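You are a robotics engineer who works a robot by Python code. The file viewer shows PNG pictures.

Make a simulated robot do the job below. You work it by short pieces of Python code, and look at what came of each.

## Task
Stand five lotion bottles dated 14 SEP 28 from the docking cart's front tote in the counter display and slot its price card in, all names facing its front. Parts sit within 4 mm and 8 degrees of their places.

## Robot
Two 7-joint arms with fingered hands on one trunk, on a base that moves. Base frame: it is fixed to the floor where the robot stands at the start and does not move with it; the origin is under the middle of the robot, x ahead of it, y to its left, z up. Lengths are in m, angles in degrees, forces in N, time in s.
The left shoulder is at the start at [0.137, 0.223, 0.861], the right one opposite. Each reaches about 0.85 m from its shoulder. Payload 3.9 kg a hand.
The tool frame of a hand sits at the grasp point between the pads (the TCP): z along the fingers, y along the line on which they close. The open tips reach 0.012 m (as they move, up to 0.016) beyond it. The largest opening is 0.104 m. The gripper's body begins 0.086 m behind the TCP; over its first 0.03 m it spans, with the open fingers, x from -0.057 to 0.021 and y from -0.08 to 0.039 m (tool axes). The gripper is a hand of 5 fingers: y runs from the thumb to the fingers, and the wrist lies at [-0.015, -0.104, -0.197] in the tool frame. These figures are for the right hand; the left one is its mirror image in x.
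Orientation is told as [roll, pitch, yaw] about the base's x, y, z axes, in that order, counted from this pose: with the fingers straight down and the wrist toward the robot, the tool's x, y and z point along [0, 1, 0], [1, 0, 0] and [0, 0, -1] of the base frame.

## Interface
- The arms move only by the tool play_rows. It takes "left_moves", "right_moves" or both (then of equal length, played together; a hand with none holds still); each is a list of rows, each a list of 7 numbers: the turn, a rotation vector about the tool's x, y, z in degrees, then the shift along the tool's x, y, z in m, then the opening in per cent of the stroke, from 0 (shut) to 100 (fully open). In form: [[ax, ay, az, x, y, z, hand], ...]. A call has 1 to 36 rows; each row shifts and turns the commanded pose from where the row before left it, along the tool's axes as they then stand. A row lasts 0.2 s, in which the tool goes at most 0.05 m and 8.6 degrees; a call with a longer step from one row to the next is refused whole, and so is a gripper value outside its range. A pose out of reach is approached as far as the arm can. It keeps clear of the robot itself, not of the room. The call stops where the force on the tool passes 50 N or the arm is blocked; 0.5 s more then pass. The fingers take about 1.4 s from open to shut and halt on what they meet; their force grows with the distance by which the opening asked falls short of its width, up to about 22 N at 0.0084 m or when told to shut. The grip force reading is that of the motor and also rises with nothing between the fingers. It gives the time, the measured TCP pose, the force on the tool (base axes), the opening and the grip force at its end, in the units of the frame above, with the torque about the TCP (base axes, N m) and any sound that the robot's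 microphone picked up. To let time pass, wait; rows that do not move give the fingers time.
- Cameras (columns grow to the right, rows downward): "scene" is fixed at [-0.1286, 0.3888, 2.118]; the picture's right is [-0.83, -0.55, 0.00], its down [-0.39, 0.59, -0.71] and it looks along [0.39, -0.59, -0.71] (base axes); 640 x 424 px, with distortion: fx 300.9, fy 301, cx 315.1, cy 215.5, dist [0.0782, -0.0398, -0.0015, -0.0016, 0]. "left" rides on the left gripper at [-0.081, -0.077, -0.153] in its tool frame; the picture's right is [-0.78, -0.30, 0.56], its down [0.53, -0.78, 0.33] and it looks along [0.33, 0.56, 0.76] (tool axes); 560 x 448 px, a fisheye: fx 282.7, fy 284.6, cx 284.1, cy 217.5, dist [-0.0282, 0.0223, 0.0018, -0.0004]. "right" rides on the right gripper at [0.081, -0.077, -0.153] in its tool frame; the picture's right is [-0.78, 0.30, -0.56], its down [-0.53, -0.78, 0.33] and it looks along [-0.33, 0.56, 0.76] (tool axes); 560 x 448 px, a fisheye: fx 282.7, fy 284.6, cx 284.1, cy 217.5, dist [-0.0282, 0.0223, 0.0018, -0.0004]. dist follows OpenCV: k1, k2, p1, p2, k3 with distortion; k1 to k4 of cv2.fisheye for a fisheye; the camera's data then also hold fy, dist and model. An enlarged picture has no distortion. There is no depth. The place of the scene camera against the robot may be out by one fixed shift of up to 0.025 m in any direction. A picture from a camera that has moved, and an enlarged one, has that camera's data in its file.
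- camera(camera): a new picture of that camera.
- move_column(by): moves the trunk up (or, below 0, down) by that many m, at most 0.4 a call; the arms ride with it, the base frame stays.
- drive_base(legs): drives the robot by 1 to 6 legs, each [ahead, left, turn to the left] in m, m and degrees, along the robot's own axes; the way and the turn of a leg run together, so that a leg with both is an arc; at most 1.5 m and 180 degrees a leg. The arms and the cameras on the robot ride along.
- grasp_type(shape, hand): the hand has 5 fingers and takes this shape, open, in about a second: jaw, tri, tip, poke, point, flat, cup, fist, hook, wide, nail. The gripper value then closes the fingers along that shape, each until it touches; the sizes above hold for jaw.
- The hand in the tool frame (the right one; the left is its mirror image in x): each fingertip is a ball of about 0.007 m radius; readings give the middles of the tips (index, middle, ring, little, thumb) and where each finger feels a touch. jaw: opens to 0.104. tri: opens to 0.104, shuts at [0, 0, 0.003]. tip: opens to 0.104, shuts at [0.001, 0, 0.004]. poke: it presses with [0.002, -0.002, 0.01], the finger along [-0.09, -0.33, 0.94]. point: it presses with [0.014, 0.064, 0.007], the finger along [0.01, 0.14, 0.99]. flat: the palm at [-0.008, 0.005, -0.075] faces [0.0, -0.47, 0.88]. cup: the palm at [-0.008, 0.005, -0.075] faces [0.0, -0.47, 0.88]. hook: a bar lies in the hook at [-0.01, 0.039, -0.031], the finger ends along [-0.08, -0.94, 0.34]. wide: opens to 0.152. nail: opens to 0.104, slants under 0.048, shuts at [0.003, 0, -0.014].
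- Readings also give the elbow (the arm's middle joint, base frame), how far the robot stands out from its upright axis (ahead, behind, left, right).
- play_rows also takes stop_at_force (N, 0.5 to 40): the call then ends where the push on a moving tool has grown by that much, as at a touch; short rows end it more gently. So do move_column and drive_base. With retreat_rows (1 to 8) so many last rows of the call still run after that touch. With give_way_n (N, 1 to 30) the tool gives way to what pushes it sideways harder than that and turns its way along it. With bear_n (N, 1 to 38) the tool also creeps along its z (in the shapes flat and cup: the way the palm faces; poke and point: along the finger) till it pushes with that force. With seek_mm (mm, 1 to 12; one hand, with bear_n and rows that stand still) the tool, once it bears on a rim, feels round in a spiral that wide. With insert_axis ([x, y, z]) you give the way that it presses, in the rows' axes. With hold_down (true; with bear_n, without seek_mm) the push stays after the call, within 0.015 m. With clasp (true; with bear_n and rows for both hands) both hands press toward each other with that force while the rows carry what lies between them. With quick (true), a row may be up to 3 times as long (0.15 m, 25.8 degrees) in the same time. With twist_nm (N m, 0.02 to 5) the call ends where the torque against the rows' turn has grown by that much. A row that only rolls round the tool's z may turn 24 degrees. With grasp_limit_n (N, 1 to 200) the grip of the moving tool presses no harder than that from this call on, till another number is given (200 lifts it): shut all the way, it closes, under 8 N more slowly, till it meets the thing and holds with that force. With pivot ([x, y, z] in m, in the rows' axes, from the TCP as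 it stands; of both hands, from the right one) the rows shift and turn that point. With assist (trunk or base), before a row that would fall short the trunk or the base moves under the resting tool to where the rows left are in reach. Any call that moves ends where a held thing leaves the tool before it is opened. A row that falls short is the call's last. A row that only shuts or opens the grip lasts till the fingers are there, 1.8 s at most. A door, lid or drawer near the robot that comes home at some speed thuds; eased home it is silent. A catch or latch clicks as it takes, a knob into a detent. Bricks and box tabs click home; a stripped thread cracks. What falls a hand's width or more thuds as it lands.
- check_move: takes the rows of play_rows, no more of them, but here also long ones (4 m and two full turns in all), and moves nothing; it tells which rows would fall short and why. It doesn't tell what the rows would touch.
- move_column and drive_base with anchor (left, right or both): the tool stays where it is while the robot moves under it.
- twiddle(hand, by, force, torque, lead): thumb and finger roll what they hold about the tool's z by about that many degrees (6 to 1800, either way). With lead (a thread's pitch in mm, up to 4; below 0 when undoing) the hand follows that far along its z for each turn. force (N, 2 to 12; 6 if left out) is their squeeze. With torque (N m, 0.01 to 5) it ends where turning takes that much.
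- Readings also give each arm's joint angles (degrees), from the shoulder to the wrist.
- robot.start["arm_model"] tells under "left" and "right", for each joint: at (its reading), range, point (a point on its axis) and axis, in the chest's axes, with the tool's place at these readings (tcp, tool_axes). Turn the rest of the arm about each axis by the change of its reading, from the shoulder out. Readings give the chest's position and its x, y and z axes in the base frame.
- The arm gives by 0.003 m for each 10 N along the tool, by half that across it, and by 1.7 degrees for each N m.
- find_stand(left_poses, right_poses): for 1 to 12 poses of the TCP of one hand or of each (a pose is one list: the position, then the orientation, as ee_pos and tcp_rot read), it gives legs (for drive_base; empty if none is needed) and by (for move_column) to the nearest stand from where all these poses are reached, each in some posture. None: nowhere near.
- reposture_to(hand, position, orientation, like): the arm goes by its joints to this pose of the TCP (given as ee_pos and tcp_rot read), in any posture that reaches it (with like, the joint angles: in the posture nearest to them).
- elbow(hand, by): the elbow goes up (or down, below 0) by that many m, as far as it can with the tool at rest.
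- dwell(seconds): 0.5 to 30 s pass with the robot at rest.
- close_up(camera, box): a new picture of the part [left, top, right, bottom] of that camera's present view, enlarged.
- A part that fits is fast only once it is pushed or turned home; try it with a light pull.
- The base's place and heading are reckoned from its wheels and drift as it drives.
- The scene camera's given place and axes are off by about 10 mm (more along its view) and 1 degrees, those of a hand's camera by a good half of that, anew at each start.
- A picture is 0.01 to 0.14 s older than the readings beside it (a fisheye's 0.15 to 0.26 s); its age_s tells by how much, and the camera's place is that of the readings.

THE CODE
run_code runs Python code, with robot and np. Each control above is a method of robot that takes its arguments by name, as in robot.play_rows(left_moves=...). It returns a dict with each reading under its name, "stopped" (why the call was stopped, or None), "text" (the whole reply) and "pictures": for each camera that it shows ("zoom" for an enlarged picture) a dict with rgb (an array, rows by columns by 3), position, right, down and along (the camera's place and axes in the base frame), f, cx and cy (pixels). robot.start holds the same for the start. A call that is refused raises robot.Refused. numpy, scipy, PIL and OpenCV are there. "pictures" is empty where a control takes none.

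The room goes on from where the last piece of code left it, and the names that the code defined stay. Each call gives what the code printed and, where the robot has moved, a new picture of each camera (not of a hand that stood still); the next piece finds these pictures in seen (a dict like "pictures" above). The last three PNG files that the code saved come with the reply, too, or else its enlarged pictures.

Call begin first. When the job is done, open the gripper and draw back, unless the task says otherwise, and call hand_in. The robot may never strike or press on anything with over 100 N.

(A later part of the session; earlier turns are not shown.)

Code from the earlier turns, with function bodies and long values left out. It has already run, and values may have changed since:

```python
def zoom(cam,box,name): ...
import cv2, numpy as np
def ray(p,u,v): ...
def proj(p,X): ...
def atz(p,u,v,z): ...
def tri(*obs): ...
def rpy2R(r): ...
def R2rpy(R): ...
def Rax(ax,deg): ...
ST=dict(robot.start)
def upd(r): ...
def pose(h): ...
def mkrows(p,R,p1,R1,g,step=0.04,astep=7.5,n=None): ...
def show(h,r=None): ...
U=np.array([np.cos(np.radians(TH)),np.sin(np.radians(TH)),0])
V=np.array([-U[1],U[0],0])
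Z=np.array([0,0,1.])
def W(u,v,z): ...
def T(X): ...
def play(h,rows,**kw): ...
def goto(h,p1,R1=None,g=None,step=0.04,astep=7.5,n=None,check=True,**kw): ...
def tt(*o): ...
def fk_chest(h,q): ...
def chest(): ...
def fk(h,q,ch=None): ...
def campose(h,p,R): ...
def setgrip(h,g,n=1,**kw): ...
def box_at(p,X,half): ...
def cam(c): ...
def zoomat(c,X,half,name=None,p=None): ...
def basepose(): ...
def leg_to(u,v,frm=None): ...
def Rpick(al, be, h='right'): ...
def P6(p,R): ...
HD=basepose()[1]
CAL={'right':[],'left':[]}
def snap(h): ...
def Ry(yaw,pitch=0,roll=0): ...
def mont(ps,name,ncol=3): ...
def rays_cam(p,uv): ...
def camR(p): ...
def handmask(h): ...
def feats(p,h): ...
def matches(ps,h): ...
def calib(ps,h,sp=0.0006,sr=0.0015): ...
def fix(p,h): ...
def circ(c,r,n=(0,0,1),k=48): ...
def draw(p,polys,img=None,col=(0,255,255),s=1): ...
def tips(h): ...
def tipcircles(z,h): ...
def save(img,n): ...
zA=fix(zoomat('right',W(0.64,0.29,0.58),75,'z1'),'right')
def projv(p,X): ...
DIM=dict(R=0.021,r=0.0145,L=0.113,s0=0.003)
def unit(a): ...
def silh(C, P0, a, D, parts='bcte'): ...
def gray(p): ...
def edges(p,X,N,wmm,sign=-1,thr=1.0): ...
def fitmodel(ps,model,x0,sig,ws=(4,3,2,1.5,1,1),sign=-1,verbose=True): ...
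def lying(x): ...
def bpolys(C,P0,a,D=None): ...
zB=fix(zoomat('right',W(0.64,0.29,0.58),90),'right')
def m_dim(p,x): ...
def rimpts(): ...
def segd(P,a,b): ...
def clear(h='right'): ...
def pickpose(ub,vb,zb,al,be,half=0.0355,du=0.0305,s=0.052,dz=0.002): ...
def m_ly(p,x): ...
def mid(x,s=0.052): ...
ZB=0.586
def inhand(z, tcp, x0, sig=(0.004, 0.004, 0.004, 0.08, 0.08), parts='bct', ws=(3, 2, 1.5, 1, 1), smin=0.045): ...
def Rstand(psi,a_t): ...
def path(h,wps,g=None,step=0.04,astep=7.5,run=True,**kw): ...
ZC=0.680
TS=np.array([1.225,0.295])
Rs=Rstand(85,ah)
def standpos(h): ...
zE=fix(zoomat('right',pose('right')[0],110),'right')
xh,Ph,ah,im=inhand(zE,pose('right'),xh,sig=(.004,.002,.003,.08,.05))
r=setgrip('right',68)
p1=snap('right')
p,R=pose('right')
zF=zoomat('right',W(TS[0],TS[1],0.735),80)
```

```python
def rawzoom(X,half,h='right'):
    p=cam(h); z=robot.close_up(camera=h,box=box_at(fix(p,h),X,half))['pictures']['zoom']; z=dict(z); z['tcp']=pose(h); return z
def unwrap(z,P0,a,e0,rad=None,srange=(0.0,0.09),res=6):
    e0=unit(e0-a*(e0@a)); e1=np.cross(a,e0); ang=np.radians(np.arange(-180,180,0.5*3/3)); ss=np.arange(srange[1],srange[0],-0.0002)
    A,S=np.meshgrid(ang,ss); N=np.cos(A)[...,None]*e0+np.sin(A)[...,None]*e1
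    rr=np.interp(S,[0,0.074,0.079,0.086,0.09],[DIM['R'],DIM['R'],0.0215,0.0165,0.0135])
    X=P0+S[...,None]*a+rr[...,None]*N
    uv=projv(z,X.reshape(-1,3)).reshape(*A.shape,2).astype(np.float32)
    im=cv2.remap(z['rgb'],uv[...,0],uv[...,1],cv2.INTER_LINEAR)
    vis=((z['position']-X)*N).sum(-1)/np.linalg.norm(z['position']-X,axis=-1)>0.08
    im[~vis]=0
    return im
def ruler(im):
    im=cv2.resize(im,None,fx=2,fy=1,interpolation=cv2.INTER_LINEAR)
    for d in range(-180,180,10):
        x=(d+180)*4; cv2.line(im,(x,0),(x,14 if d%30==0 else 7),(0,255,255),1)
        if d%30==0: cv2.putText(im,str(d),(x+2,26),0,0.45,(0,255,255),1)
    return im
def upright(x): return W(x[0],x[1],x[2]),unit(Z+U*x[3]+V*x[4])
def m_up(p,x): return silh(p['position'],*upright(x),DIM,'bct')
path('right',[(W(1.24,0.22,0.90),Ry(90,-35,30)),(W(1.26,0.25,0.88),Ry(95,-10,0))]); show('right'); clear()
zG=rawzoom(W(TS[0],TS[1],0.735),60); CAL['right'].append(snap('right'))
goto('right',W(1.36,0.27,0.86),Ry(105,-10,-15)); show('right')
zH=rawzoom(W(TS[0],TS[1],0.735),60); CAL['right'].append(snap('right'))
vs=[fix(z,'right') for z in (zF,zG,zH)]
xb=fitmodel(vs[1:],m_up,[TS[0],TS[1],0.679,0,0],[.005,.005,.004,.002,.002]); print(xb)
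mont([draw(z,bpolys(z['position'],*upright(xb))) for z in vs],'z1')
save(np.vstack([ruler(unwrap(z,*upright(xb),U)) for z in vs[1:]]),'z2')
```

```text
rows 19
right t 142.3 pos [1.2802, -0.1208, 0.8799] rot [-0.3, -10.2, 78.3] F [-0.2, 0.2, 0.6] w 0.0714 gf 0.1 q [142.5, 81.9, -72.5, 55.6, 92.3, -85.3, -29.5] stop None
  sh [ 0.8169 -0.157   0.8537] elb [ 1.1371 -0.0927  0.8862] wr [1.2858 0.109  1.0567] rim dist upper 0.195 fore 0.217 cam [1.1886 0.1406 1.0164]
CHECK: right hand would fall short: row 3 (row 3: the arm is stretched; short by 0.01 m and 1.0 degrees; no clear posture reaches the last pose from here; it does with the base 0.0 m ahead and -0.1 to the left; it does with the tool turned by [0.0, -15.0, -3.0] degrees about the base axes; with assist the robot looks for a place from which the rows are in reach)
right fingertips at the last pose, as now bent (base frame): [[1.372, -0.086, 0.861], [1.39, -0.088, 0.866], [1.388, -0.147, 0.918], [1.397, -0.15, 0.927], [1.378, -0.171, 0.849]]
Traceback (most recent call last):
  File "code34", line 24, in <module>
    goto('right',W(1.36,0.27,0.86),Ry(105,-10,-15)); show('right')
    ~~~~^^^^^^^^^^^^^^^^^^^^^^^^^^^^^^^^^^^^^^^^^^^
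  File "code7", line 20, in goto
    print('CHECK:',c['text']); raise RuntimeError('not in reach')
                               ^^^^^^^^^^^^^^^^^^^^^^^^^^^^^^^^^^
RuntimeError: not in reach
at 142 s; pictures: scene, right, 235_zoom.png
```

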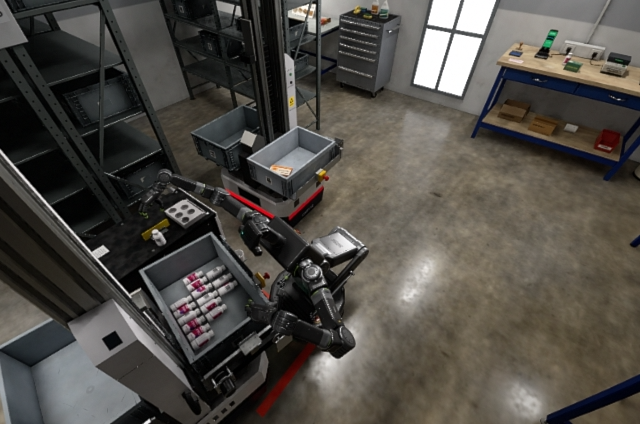

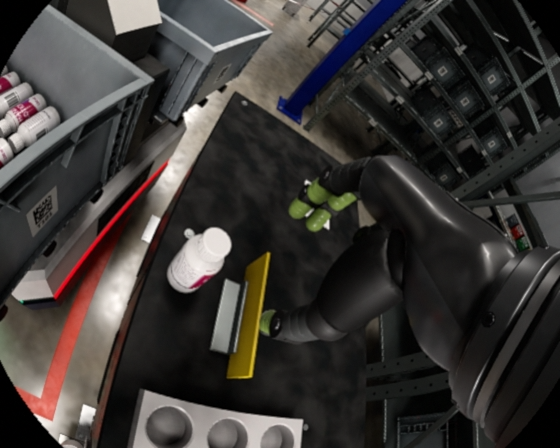

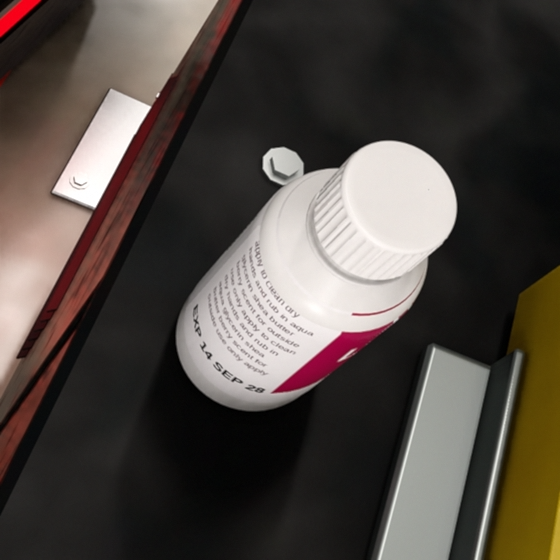

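```python
poses=[P6(*pickpose(0.585,0.43,ZB,25,20)),P6(standpos(0),Rs),P6(W(1.225,0.295,0.78),Ry(130)),P6(W(1.39,0.145,0.83),Ry(80)),P6(W(1.39,0.145,0.78),Ry(30)),P6(W(1.33,0.06,0.78),Ry(50)),P6(W(1.42,0.0,0.85),Ry(100,-25))]
print(robot.find_stand(right_poses=poses)['text'])
vs=[fix(z,'right') for z in (zF,zG)]
xb=fitmodel(vs[1:],m_up,[TS[0],TS[1],0.679,0,0],[.005,.005,.002,.002,.002]); print(xb)
mont([draw(z,bpolys(z['position'],*upright(xb))) for z in vs],'z1')
ims=[ruler(unwrap(vs[1],*upright(xb),U))]
# name-up bottles in the tote for the label's layout
for nm,x0 in (('A5',[0.638,0.428,ZB,0.0]),('A4',[0.688,0.428,ZB,0.0])):
    x=fitmodel([zA],m_ly,x0,[.006,.006,.002,.05],ws=(5,4,3,2,1.5,1)); print(nm,x)
    ims.append(ruler(unwrap(zB,*lying(fitmodel([zB],m_ly,x,[.003,.003,.002,.05],ws=(3,2,1.5,1))),Z)))
save(np.vstack(ims),'z2')
upd(robot.dwell(seconds=0.5));
```

```text
legs: [[0.075, -0.15, 0.0]]
by: 0.0
   fit n 41 of 41 median mm 0.21
[ 1.2287  0.2928  0.6784 -0.0066  0.0014]
   fit n 25 of 50 median mm 0.08
A5 [ 0.6366  0.4235  0.5875 -0.0079]
   fit n 19 of 50 median mm 0.22
   fit n 44 of 50 median mm 0.16
A4 [ 0.6852  0.4238  0.587  -0.0093]
   fit n 41 of 50 median mm 0.09
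at 143 s; pictures: scene, z1.png, z2.png
```

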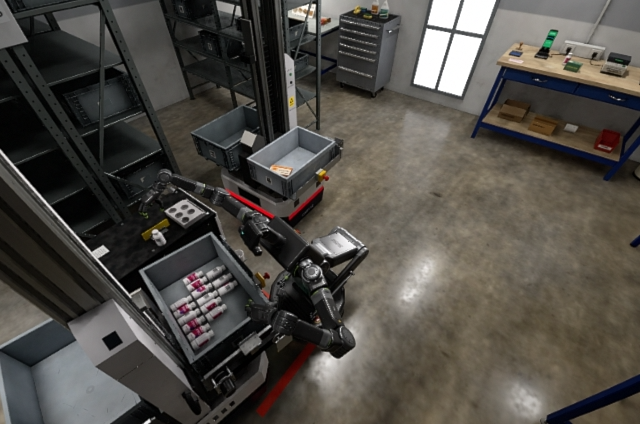

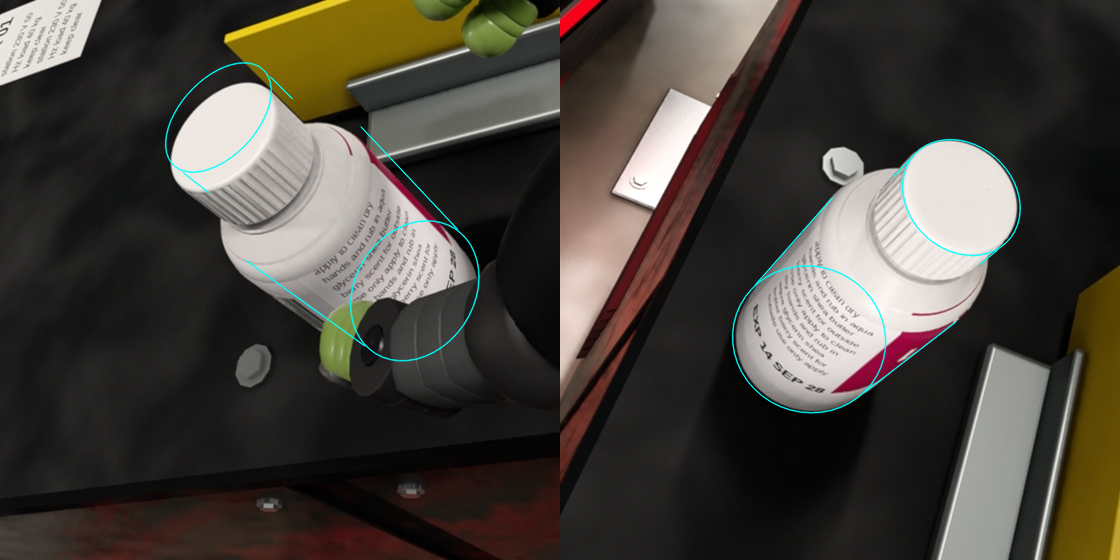

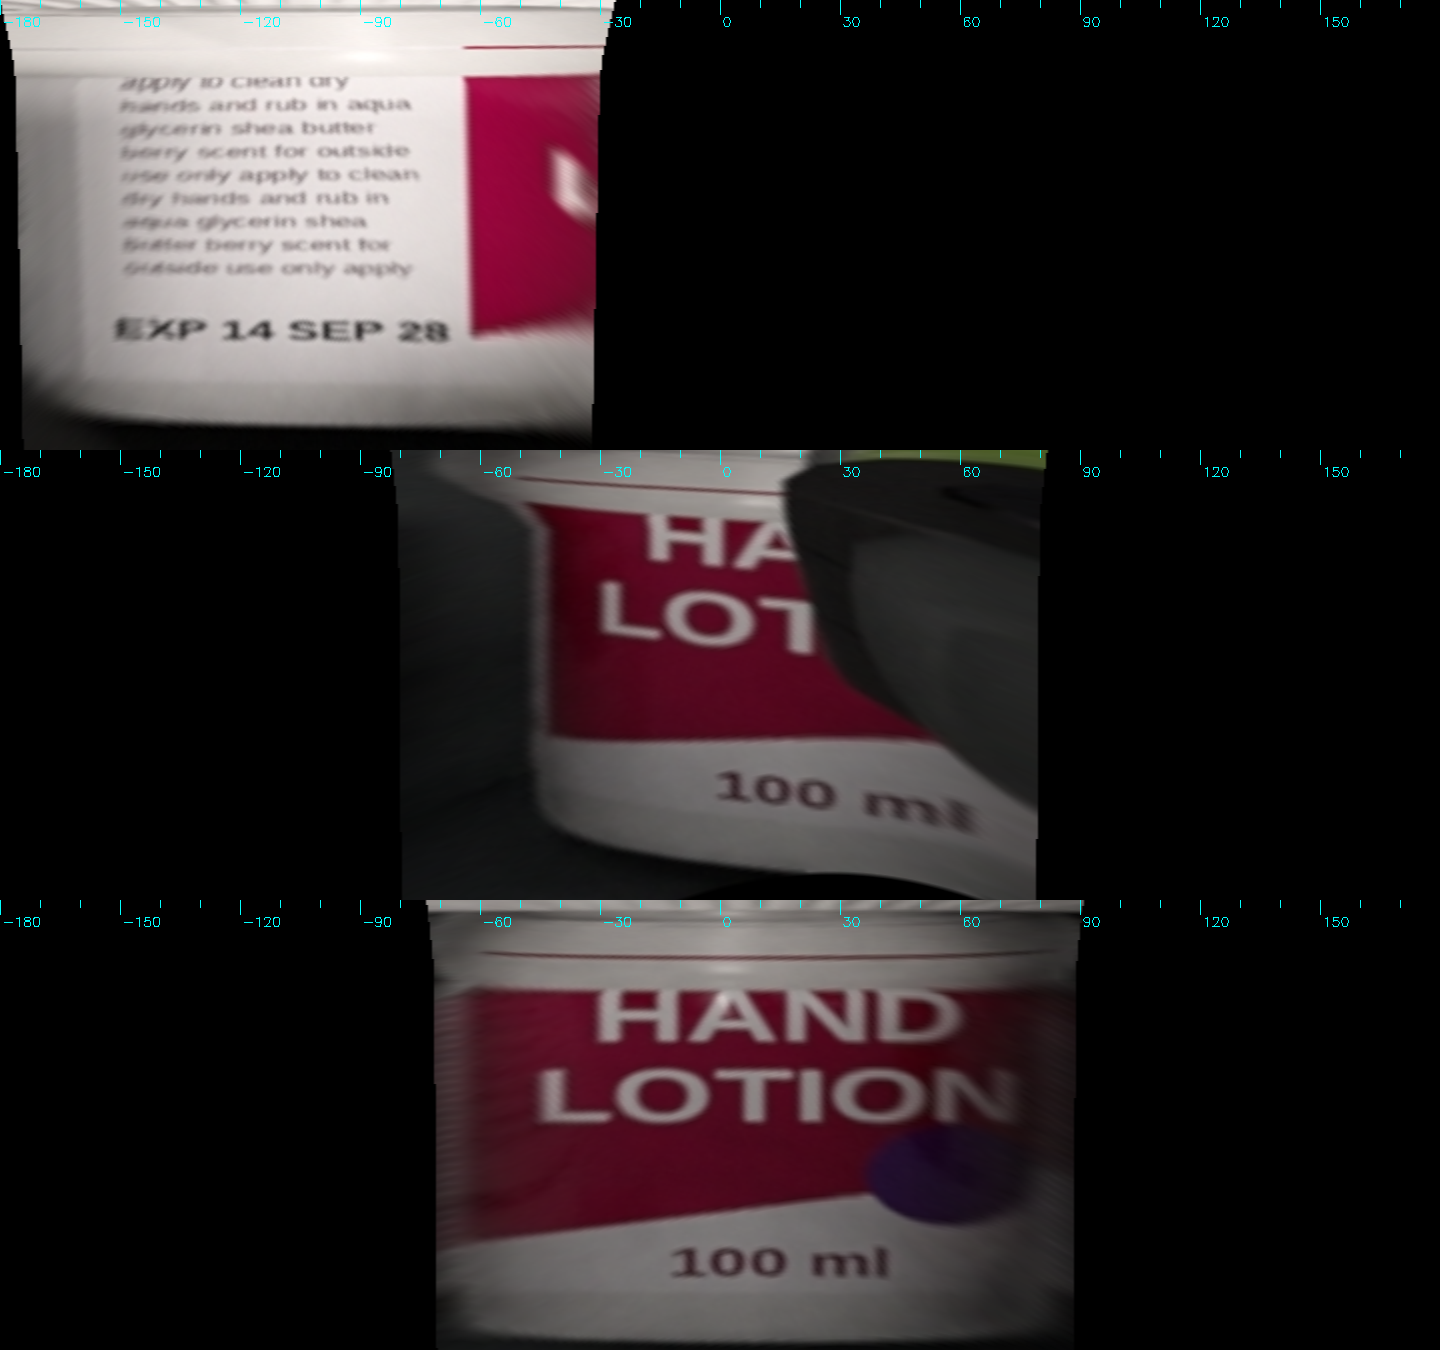

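```python
goto('left',W(0.22,0.08,0.97),rpy2R([-45,0,HD-30])); show('left')
goto('right',W(1.12,0.22,0.92),Ry(95,-10,0))
r=upd(robot.drive_base(legs=[leg_to(0.75,-0.29)])); print(r['stopped'],T(basepose()[0]),basepose()[1])
CAL2=[]
goto('right',W(1.26,0.27,0.86),Ry(100,0,0)); show('right'); clear()
zG=rawzoom(W(TS[0],TS[1],0.735),65); CAL2.append(snap('right'))
goto('right',W(1.36,0.28,0.85),Ry(115,-5,-10)); show('right'); clear()
zH=rawzoom(W(TS[0],TS[1],0.735),65); CAL2.append(snap('right'))
vs=[fix(z,'right') for z in (zG,zH)]
for sel in ([0],[1],[0,1]):
    xb=fitmodel([vs[i] for i in sel],m_up,[1.228,0.293,0.6785,0,0],[.01,.01,.001,.002,.002],ws=(8,6,4,3,2,1.5,1,1)); print(xb)
mont([draw(z,bpolys(z['position'],*upright(xb))) for z in vs],'z1')
save(np.vstack([ruler(unwrap(z,*upright(xb),U)) for z in vs]),'z2')
```

```text
left t 144.1 pos [0.235, 0.015, 0.9692] rot [-45.2, -0.2, 44.6] F [-0.4, -0.2, -0.2] w 0.1039 gf 0.2 q [109.4, 85.7, -31.7, 91.2, 142.4, -103.2, 21.2] stop None
None [ 0.7513 -0.2891  0.    ] 74.8
right t 148.2 pos [1.2845, -0.1016, 0.8633] rot [0.0, 0.2, 83.6] F [-0.4, -0.3, 0.6] w 0.0714 gf 0.0 q [134.8, 81.7, -70.1, 84.1, 92.5, -90.0, -5.2] stop None
  sh [ 0.9688 -0.1444  0.8544] elb [ 1.2887 -0.0758  0.8804] wr [1.2928 0.167  1.0617] rim dist upper 0.202 fore 0.313 cam [1.1938 0.18   1.0166]
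right t 149.3 pos [1.3823, -0.1191, 0.8505] rot [-10.2, -5.2, 98.4] F [-0.9, -1.1, 0.1] w 0.0714 gf 0.0 q [131.0, 82.0, -67.1, 65.3, 96.7, -85.0, -41.7] stop None
  sh [ 0.969  -0.1444  0.8543] elb [ 1.2893 -0.0764  0.8765] wr [1.3927 0.1582 1.0381] rim dist upper 0.202 fore 0.315 cam [1.2995 0.1549 0.9792]
   fit n 40 of 41 median mm 0.06
[ 1.2256  0.2939  0.6779 -0.0011  0.    ]
   fit n 41 of 41 median mm 0.21
[ 1.2275  0.2959  0.6776 -0.0043 -0.0031]
   fit n 78 of 82 median mm 0.31
[ 1.2268  0.2968  0.6764 -0.0033 -0.0023]
at 149 s; pictures: scene, right, left, z1.png, z2.png
```

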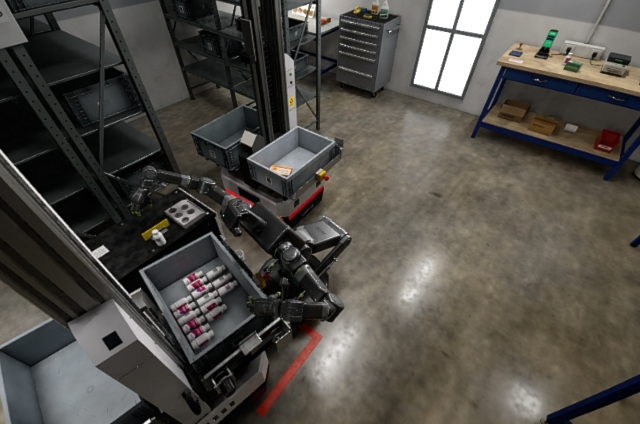

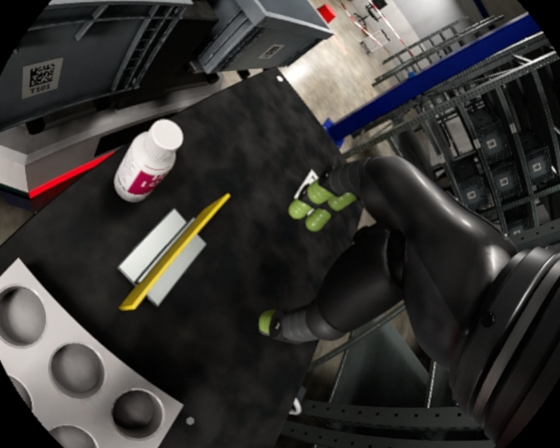

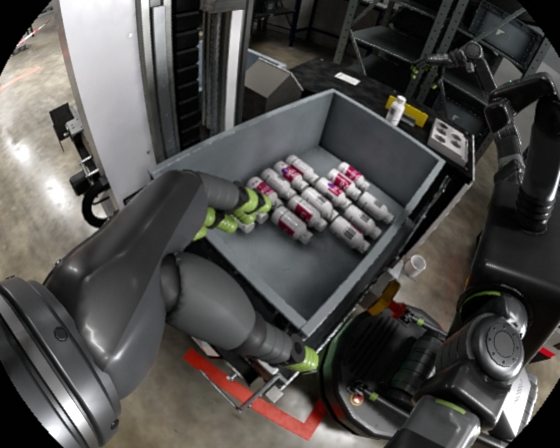

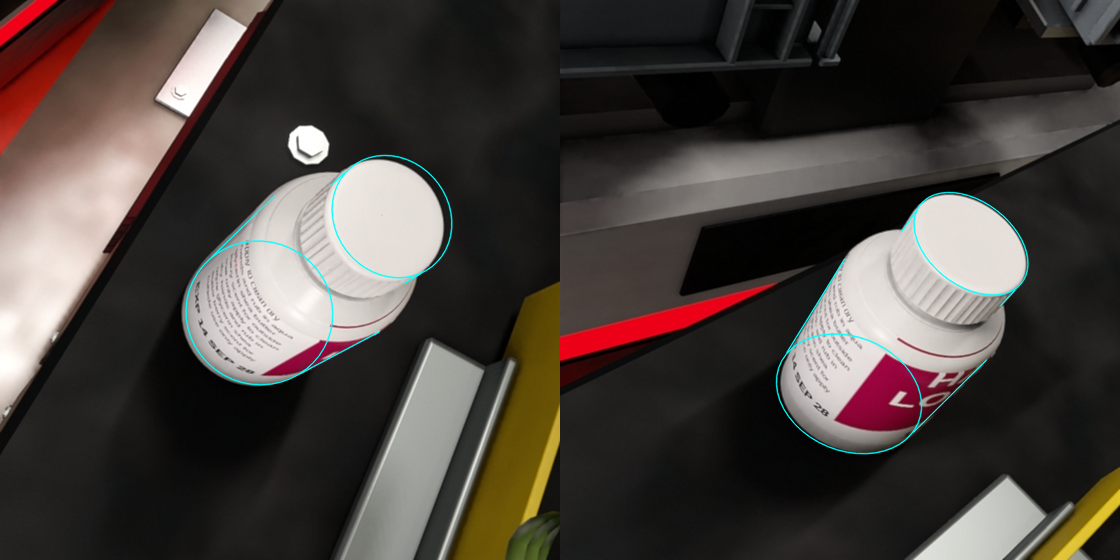

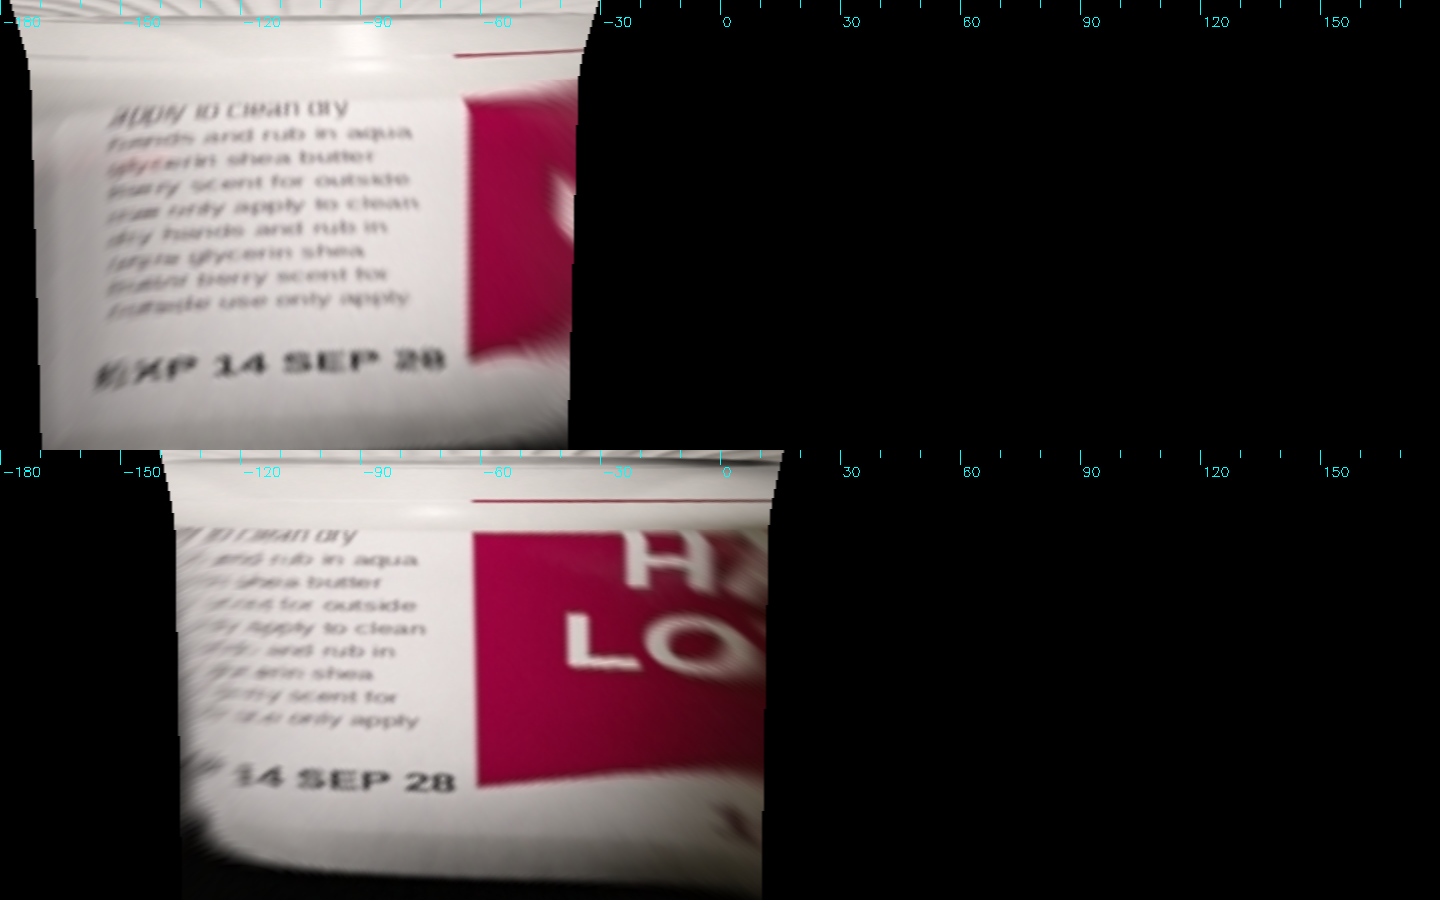

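```python
DV=[]
for (u,v,z,yaw,pit,rol) in [(1.42,0.13,0.83,90,0,0),(1.38,0.04,0.83,90,-15,0),(1.33,0.10,0.84,60,0,0)]:
    try: goto('right',W(u,v,z),Ry(yaw,pit,rol))
    except RuntimeError: continue
    show('right'); clear()
    DV.append(rawzoom(W(1.335,0.085,0.714),125)); CAL2.append(snap('right'))
mont([cv2.resize(z['rgb'],None,fx=1.5,fy=1.5,interpolation=cv2.INTER_CUBIC) for z in DV],'z1',2)
```

```text
right t 150.8 pos [1.3993, -0.2822, 0.826] rot [-0.1, -0.2, 73.1] F [-0.7, 0.2, 0.5] w 0.0714 gf 0.1 q [133.4, 101.1, -65.9, 75.3, 92.2, -93.2, -23.5] stop None
  sh [ 0.9694 -0.1443  0.8518] elb [ 1.2954 -0.1822  0.8475] wr [1.4354 0.02   1.0245] rim dist upper 0.213 fore 0.370 cam [1.3399 0.0522 0.9786]
right t 151.9 pos [1.3326, -0.3571, 0.8333] rot [0.0, -14.9, 73.6] F [0.4, -0.7, 1.3] w 0.0714 gf 0.0 q [140.4, 123.9, -68.4, 96.6, 104.3, -85.2, -24.0] stop None
  sh [ 0.968  -0.1474  0.8612] elb [ 1.2539 -0.2969  0.8013] wr [ 1.3942 -0.1158  0.9998] rim dist upper 0.219 fore 0.414 cam [ 1.2985 -0.0755  0.9614]
right t 153.5 pos [1.3037, -0.2842, 0.8377] rot [-0.1, 0.3, 43.3] F [-0.6, 1.4, 0.4] w 0.0714 gf 0.0 q [124.5, 111.2, -59.3, 109.5, 82.4, -93.8, 26.1] stop None
  sh [ 0.969  -0.1481  0.859 ] elb [ 1.283  -0.2435  0.8558] wr [ 1.2914 -0.0012  1.0377] rim dist upper 0.219 fore 0.361 cam [1.222  0.0749 0.991 ]
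at 153 s; pictures: scene, right, z1.png
```

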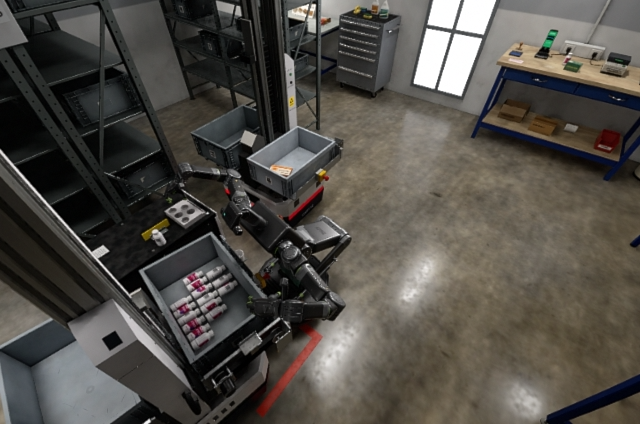

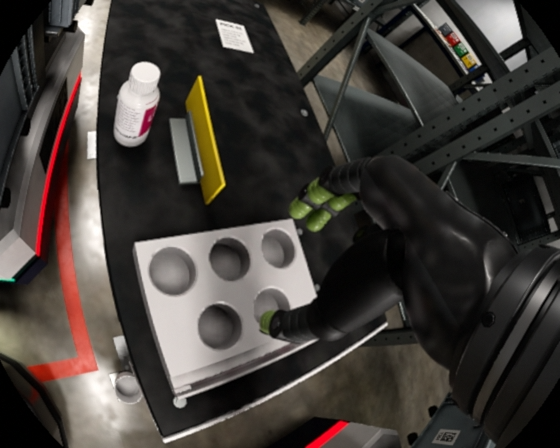

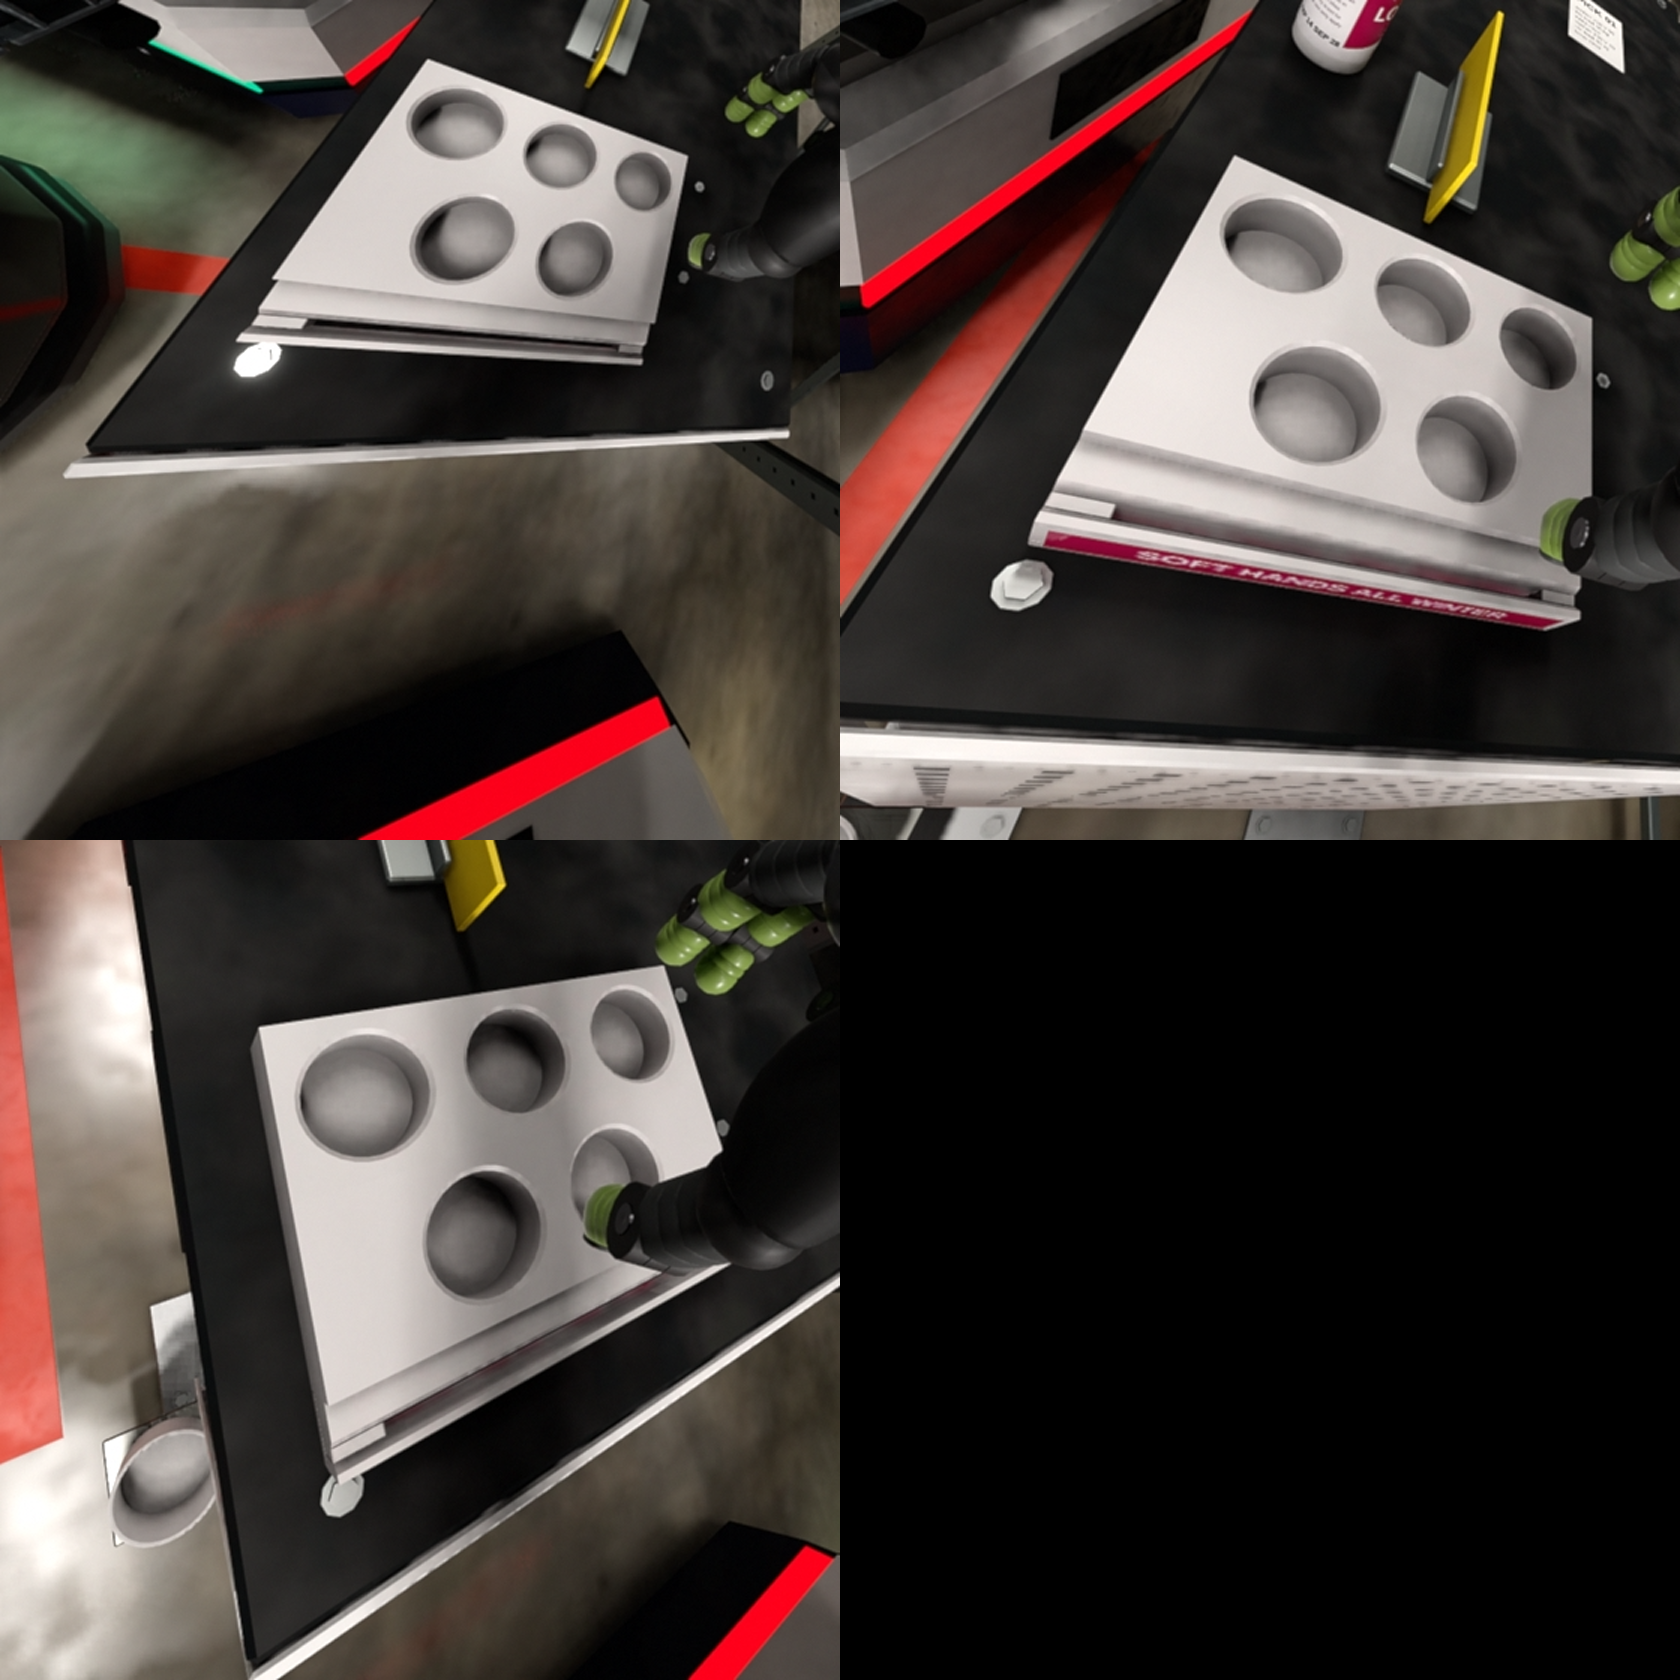

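```python
vs=[fix(z,'right') for z in DV]
k=1/1.5
print('RL',tt((vs[0],428*k,59*k),(vs[1],(1234-840)*k,155*k),(vs[2],259*k,(1026-840)*k)))
print('RR',tt((vs[0],688*k,156*k),(vs[1],(1592-840)*k,319*k),(vs[2],665*k,(966-840)*k)))
print('FL',tt((vs[0],272*k,278*k),(vs[1],(1084-840)*k,430*k),(vs[2],328*k,(1405-840)*k)))
HP=[(456,124),(560,156),(643,182),(462,240),(574,259)]
H0=np.array([T(atz(vs[0],a*k,b*k,0.713)) for a,b in HP]); print(H0)
def m_hole(p,x):
    t=np.linspace(0,2*np.pi,36,endpoint=False); N=np.outer(np.cos(t),U)+np.outer(np.sin(t),V)
    return W(*x[:3])+x[3]*N,N
HF=[]
for h in H0:
    x=fitmodel(vs,m_hole,[h[0],h[1],0.712,0.025],[.004,.004,.003,.002],ws=(4,3,2,1.5,1),sign=1); print(x); HF.append(x)
    print('   single',[fitmodel([v],m_hole,x,[.004,.004,.0001,.002],ws=(2,1.5,1),sign=1,verbose=False)[[0,1,3]] for v in vs])
mont([draw(z,[circ(W(*x[:3]),x[3]) for x in HF],s=1.5) for z in vs],'z1',2)
upd(robot.dwell(seconds=0.5));
```

```text
RL (array([1.2411, 0.1416, 0.7173]), array([0.0031, 0.0029, 0.0016]))
RR (array([1.4326, 0.1776, 0.7215]), array([0.0026, 0.0018, 0.0017]))
FL (array([1.2671, 0.0127, 0.7157]), array([0.0021, 0.0012, 0.0018]))
[[1.2807 0.115  0.713 ]
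 [1.3452 0.1282 0.713 ]
 [1.4105 0.1411 0.713 ]
 [1.3251 0.0563 0.713 ]
 [1.3898 0.0702 0.713 ]]
   fit n 92 of 108 median mm 0.66
[1.281  0.1174 0.7111 0.0243]
   single [array([1.2814, 0.1175, 0.0244]), array([1.2771, 0.1199, 0.0248]), array([1.2801, 0.1147, 0.0242])]
   fit n 108 of 108 median mm 0.36
[1.3412 0.1258 0.72   0.0236]
   single [array([1.3457, 0.1275, 0.0236]), array([1.341 , 0.126 , 0.0239]), array([1.3412, 0.1257, 0.0234])]
   fit n 108 of 108 median mm 0.27
[1.4037 0.1382 0.721  0.0234]
   single [array([1.408 , 0.1397, 0.0234]), array([1.4038, 0.1384, 0.0235]), array([1.4035, 0.138 , 0.0234])]
   fit n 106 of 108 median mm 0.24
[1.323  0.0563 0.7187 0.0237]
   single [array([1.3268, 0.0589, 0.0234]), array([1.3227, 0.0562, 0.0239]), array([1.323 , 0.0562, 0.0236])]
   fit n 98 of 108 median mm 0.34
[1.3858 0.0687 0.7198 0.0237]
   single [array([1.3895, 0.0712, 0.0233]), array([1.3856, 0.0687, 0.0238]), array([1.3859, 0.0684, 0.0239])]
at 154 s; pictures: scene, z1.png
```

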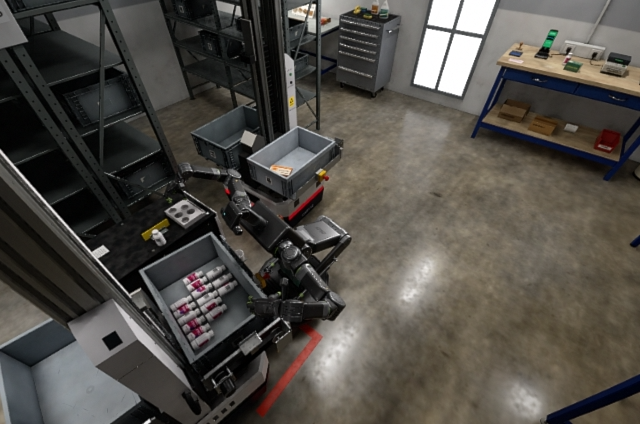

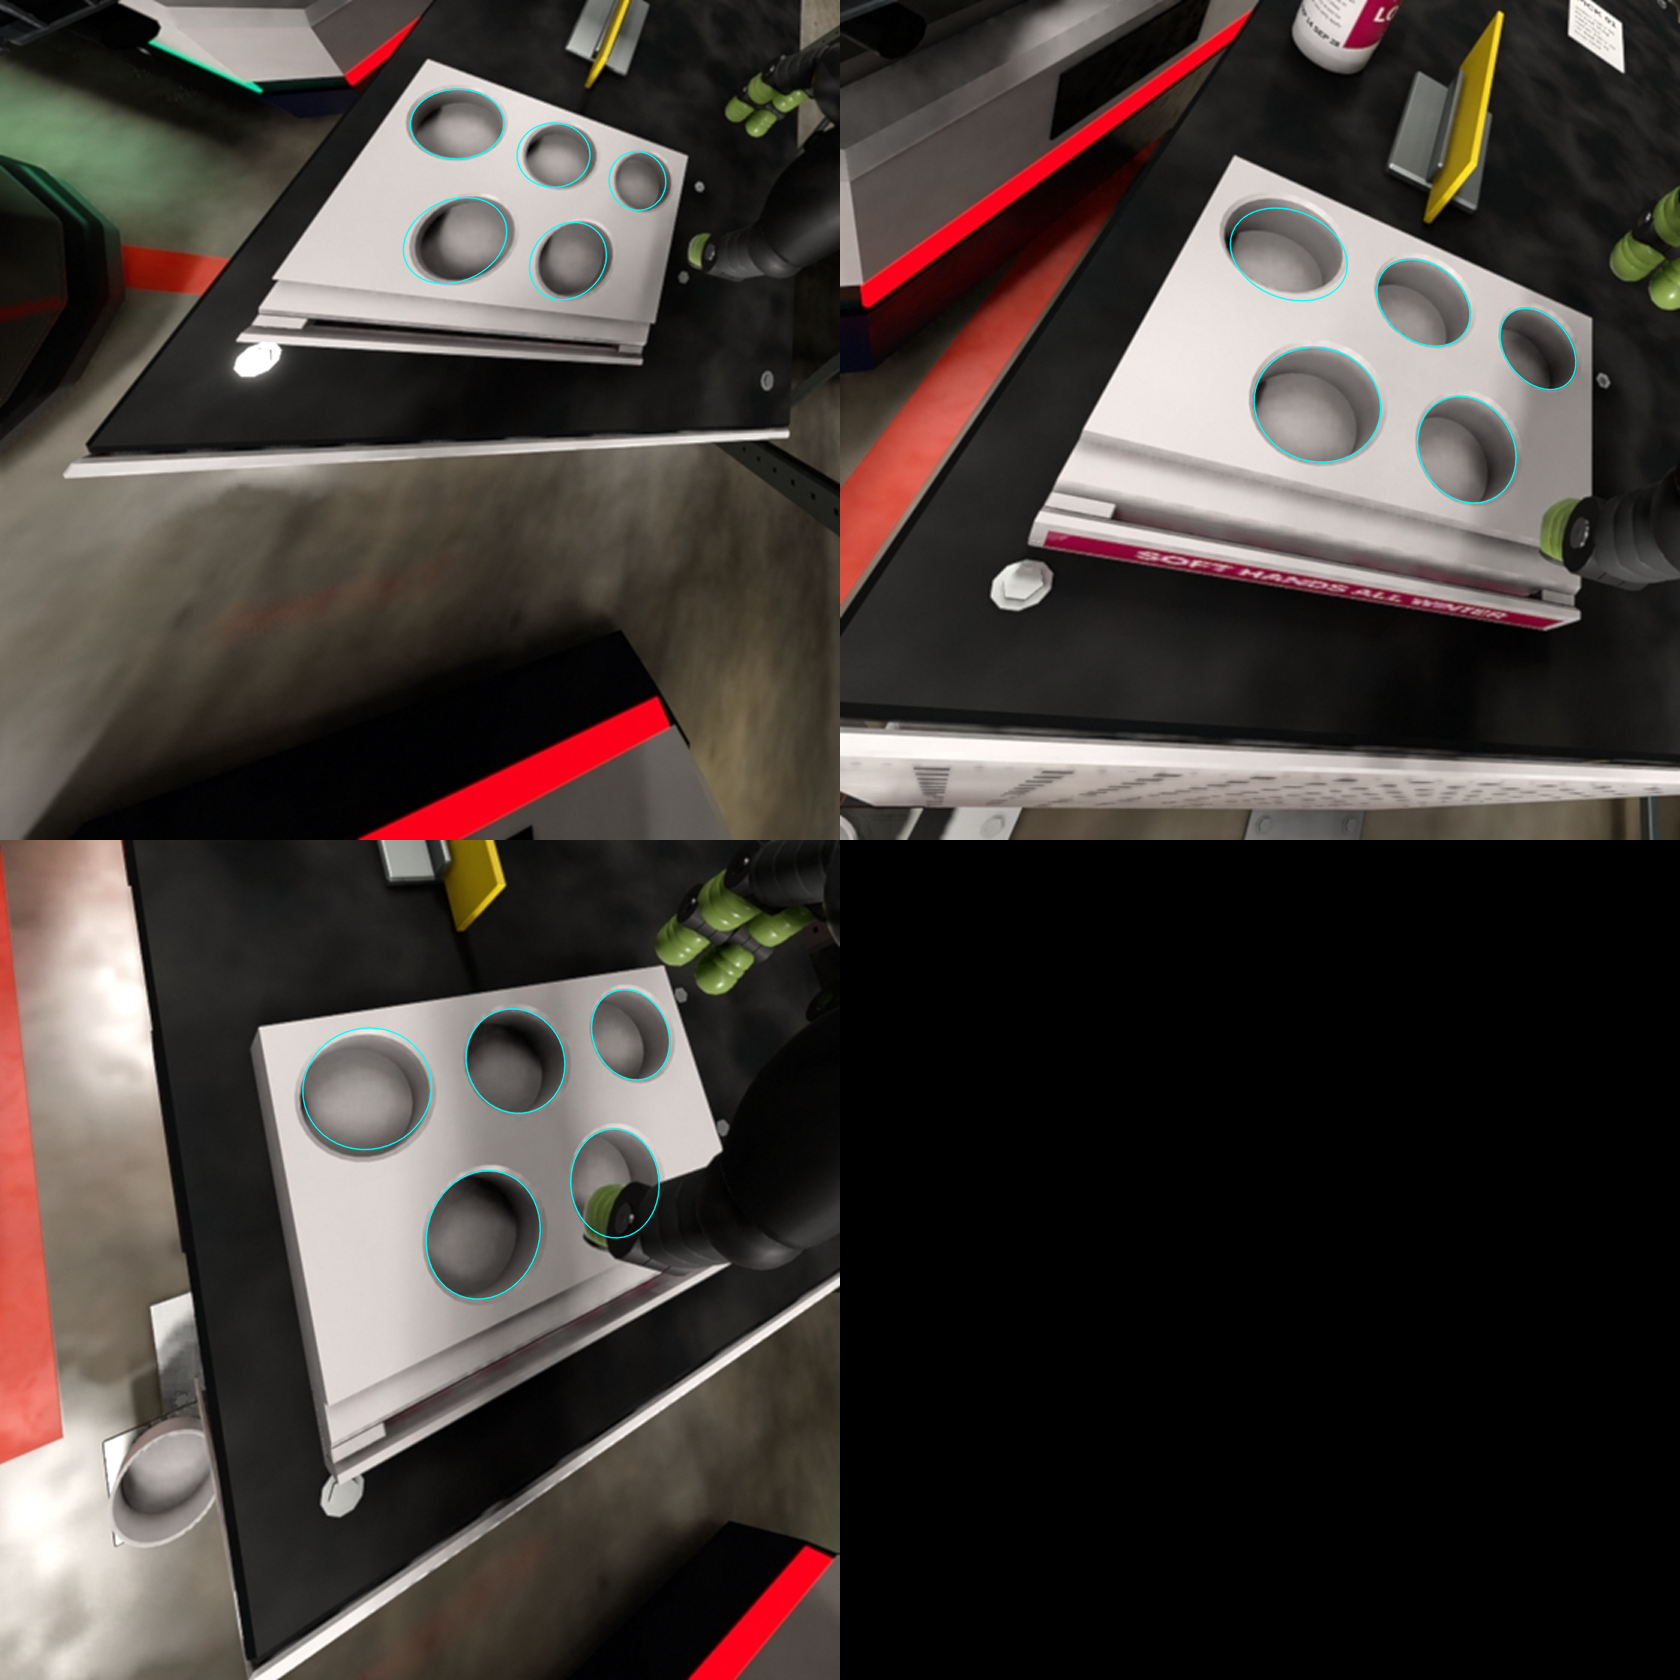

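```python
DANG=11.6
def disp_holes(x):
    a=U*np.cos(np.radians(x[3]))+V*np.sin(np.radians(x[3])); b=np.cross(Z,a); c=W(*x[:3])
    return [c+a*i*x[4]-b*j*x[5] for i,j in ((-1,0),(0,0),(1,0),(-.5,1),(.5,1))]
def m_disp(p,x):
    t=np.linspace(0,2*np.pi,28,endpoint=False); N=np.outer(np.cos(t),U)+np.outer(np.sin(t),V)
    return np.vstack([c+x[6]*N for c in disp_holes(x)]),np.vstack([N]*5)
x0=[1.345,0.128,0.713,11.6,0.066,0.066,0.0243]
def fd(z,x0=x0,sz=0.0001): return fitmodel([fix(z,'right')],m_disp,x0,[.005,.005,sz,2,.002,.002,.002],ws=(5,4,3,2,1.5,1),sign=1)
for z in DV: print(fd(z), z['age_s'])
z=rawzoom(W(1.335,0.085,0.714),125); print('same pose later',fd(z)); show('right')
for (u,v,zz,yaw,pit,rol) in [(1.42,0.13,0.83,90,0,0),(1.38,0.04,0.83,90,-15,0)]:
    goto('right',W(u,v,zz),Ry(yaw,pit,rol)); show('right')
    z=rawzoom(W(1.335,0.085,0.714),125); print(fd(z))
    upd(robot.dwell(seconds=1.5)); show('right')
    z=rawzoom(W(1.335,0.085,0.714),125); print(fd(z)); DV.append(z); CAL2.append(snap('right'))
save(np.zeros((8,8,3),np.uint8),'z1')
```

```text
fit n 140 of 140 median mm 0.16
[ 1.3459  0.1298  0.713  11.2735  0.0655  0.0655  0.0241] 0.227
   fit n 140 of 140 median mm 0.20
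[ 1.3422  0.1321  0.713  11.7462  0.0664  0.0672  0.0244] 0.222
   fit n 132 of 140 median mm 0.10
[ 1.3444  0.1272  0.713  11.3466  0.0659  0.0661  0.0241] 0.231
   fit n 131 of 140 median mm 0.11
same pose later [ 1.3443  0.1286  0.713  11.6009  0.066   0.066   0.0241]
right t 154.0 pos [1.3041, -0.2843, 0.8375] rot [0.1, 0.1, 43.1] F [-0.6, -0.3, -0.5] w 0.0714 gf 0.1 q [124.6, 111.4, -59.4, 109.6, 82.3, -93.4, 26.1] stop None
right t 155.6 pos [1.3974, -0.2786, 0.8291] rot [-0.1, 0.2, 73.6] F [0.0, -0.9, -0.2] w 0.0714 gf 0.0 q [124.9, 101.4, -61.1, 75.2, 94.7, -91.0, -23.7] stop None
   fit n 140 of 140 median mm 0.16
[ 1.3437  0.1287  0.713  11.6584  0.0656  0.0656  0.0241]
right t 157.1 pos [1.3976, -0.2791, 0.8289] rot [-0.1, 0.2, 73.6] F [0.8, -0.5, 0.6] w 0.0714 gf 0.0 q [124.9, 101.4, -61.1, 75.1, 94.8, -91.0, -23.8] stop None
   fit n 140 of 140 median mm 0.17
[ 1.3435  0.129   0.713  11.6573  0.0656  0.0656  0.0241]
right t 158.9 pos [1.3335, -0.357, 0.8312] rot [-0.1, -14.5, 73.3] F [0.7, -0.2, -0.6] w 0.0714 gf 0.0 q [138.6, 124.6, -68.6, 97.0, 105.0, -83.5, -24.3] stop None
   fit n 140 of 140 median mm 0.14
[ 1.3449  0.1297  0.713  11.7264  0.0661  0.0662  0.0242]
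right t 160.4 pos [1.3339, -0.3574, 0.8307] rot [0.0, -14.7, 73.3] F [-1.0, -0.3, -0.3] w 0.0714 gf 0.1 q [138.6, 124.7, -68.6, 97.0, 105.0, -83.5, -24.4] stop None
   fit n 140 of 140 median mm 0.14
[ 1.3448  0.13    0.713  11.7312  0.0661  0.0662  0.0242]
at 160 s; pictures: scene, right, z1.png
```

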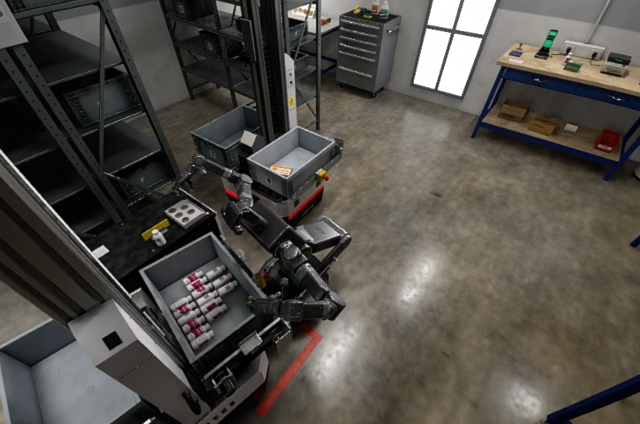

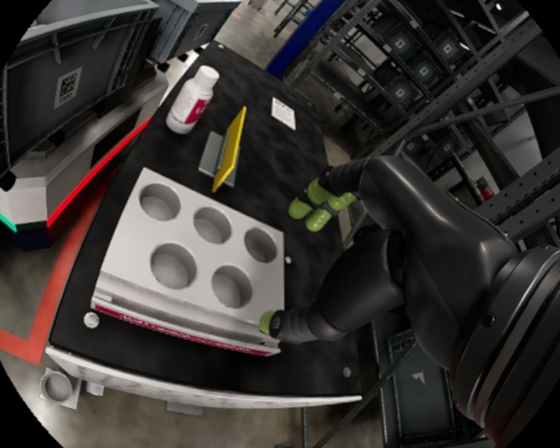

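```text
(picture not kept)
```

```python
XD=np.array([1.3443,0.129,0.713,11.65,0.066,0.066,0.0242])
FRONT=-90+11.65
def settle(t=1.0): return upd(robot.dwell(seconds=t))
goto('right',W(1.33,0.15,0.88),Ry(95,0))
goto('right',W(1.226,0.295,0.83),Ry(135),g=48); settle(); show('right'); clear()
zG=fix(rawzoom(W(1.226,0.295,0.745),70),'right')
xb=fitmodel([zG],m_up,[1.226,0.295,0.6785,0,0],[.01,.01,.001,.002,.002],ws=(5,4,3,2,1.5,1,1)); print(xb)
save(draw(zG,bpolys(zG['position'],*upright(xb))),'z1')
save(ruler(unwrap(zG,*upright(xb),U)),'z2')
```

```text
right t 164.4 pos [1.263, -0.0694, 0.8284] rot [-0.2, 0.3, 118.3] F [-0.1, -0.2, 0.0] w 0.0493 gf 0.2 q [122.6, 74.0, -63.1, 71.2, 106.9, -93.7, -40.6] stop None
  sh [ 0.9674 -0.1455  0.8591] elb [ 1.2747 -0.032   0.8781] wr [1.3116 0.2279 1.0296] rim dist upper 0.191 fore 0.287 cam [1.2262 0.1828 0.9815]
   fit n 41 of 41 median mm 0.09
[1.2237 0.2955 0.68   0.0025 0.0007]
at 164 s; pictures: scene, right, z1.png, z2.png
```

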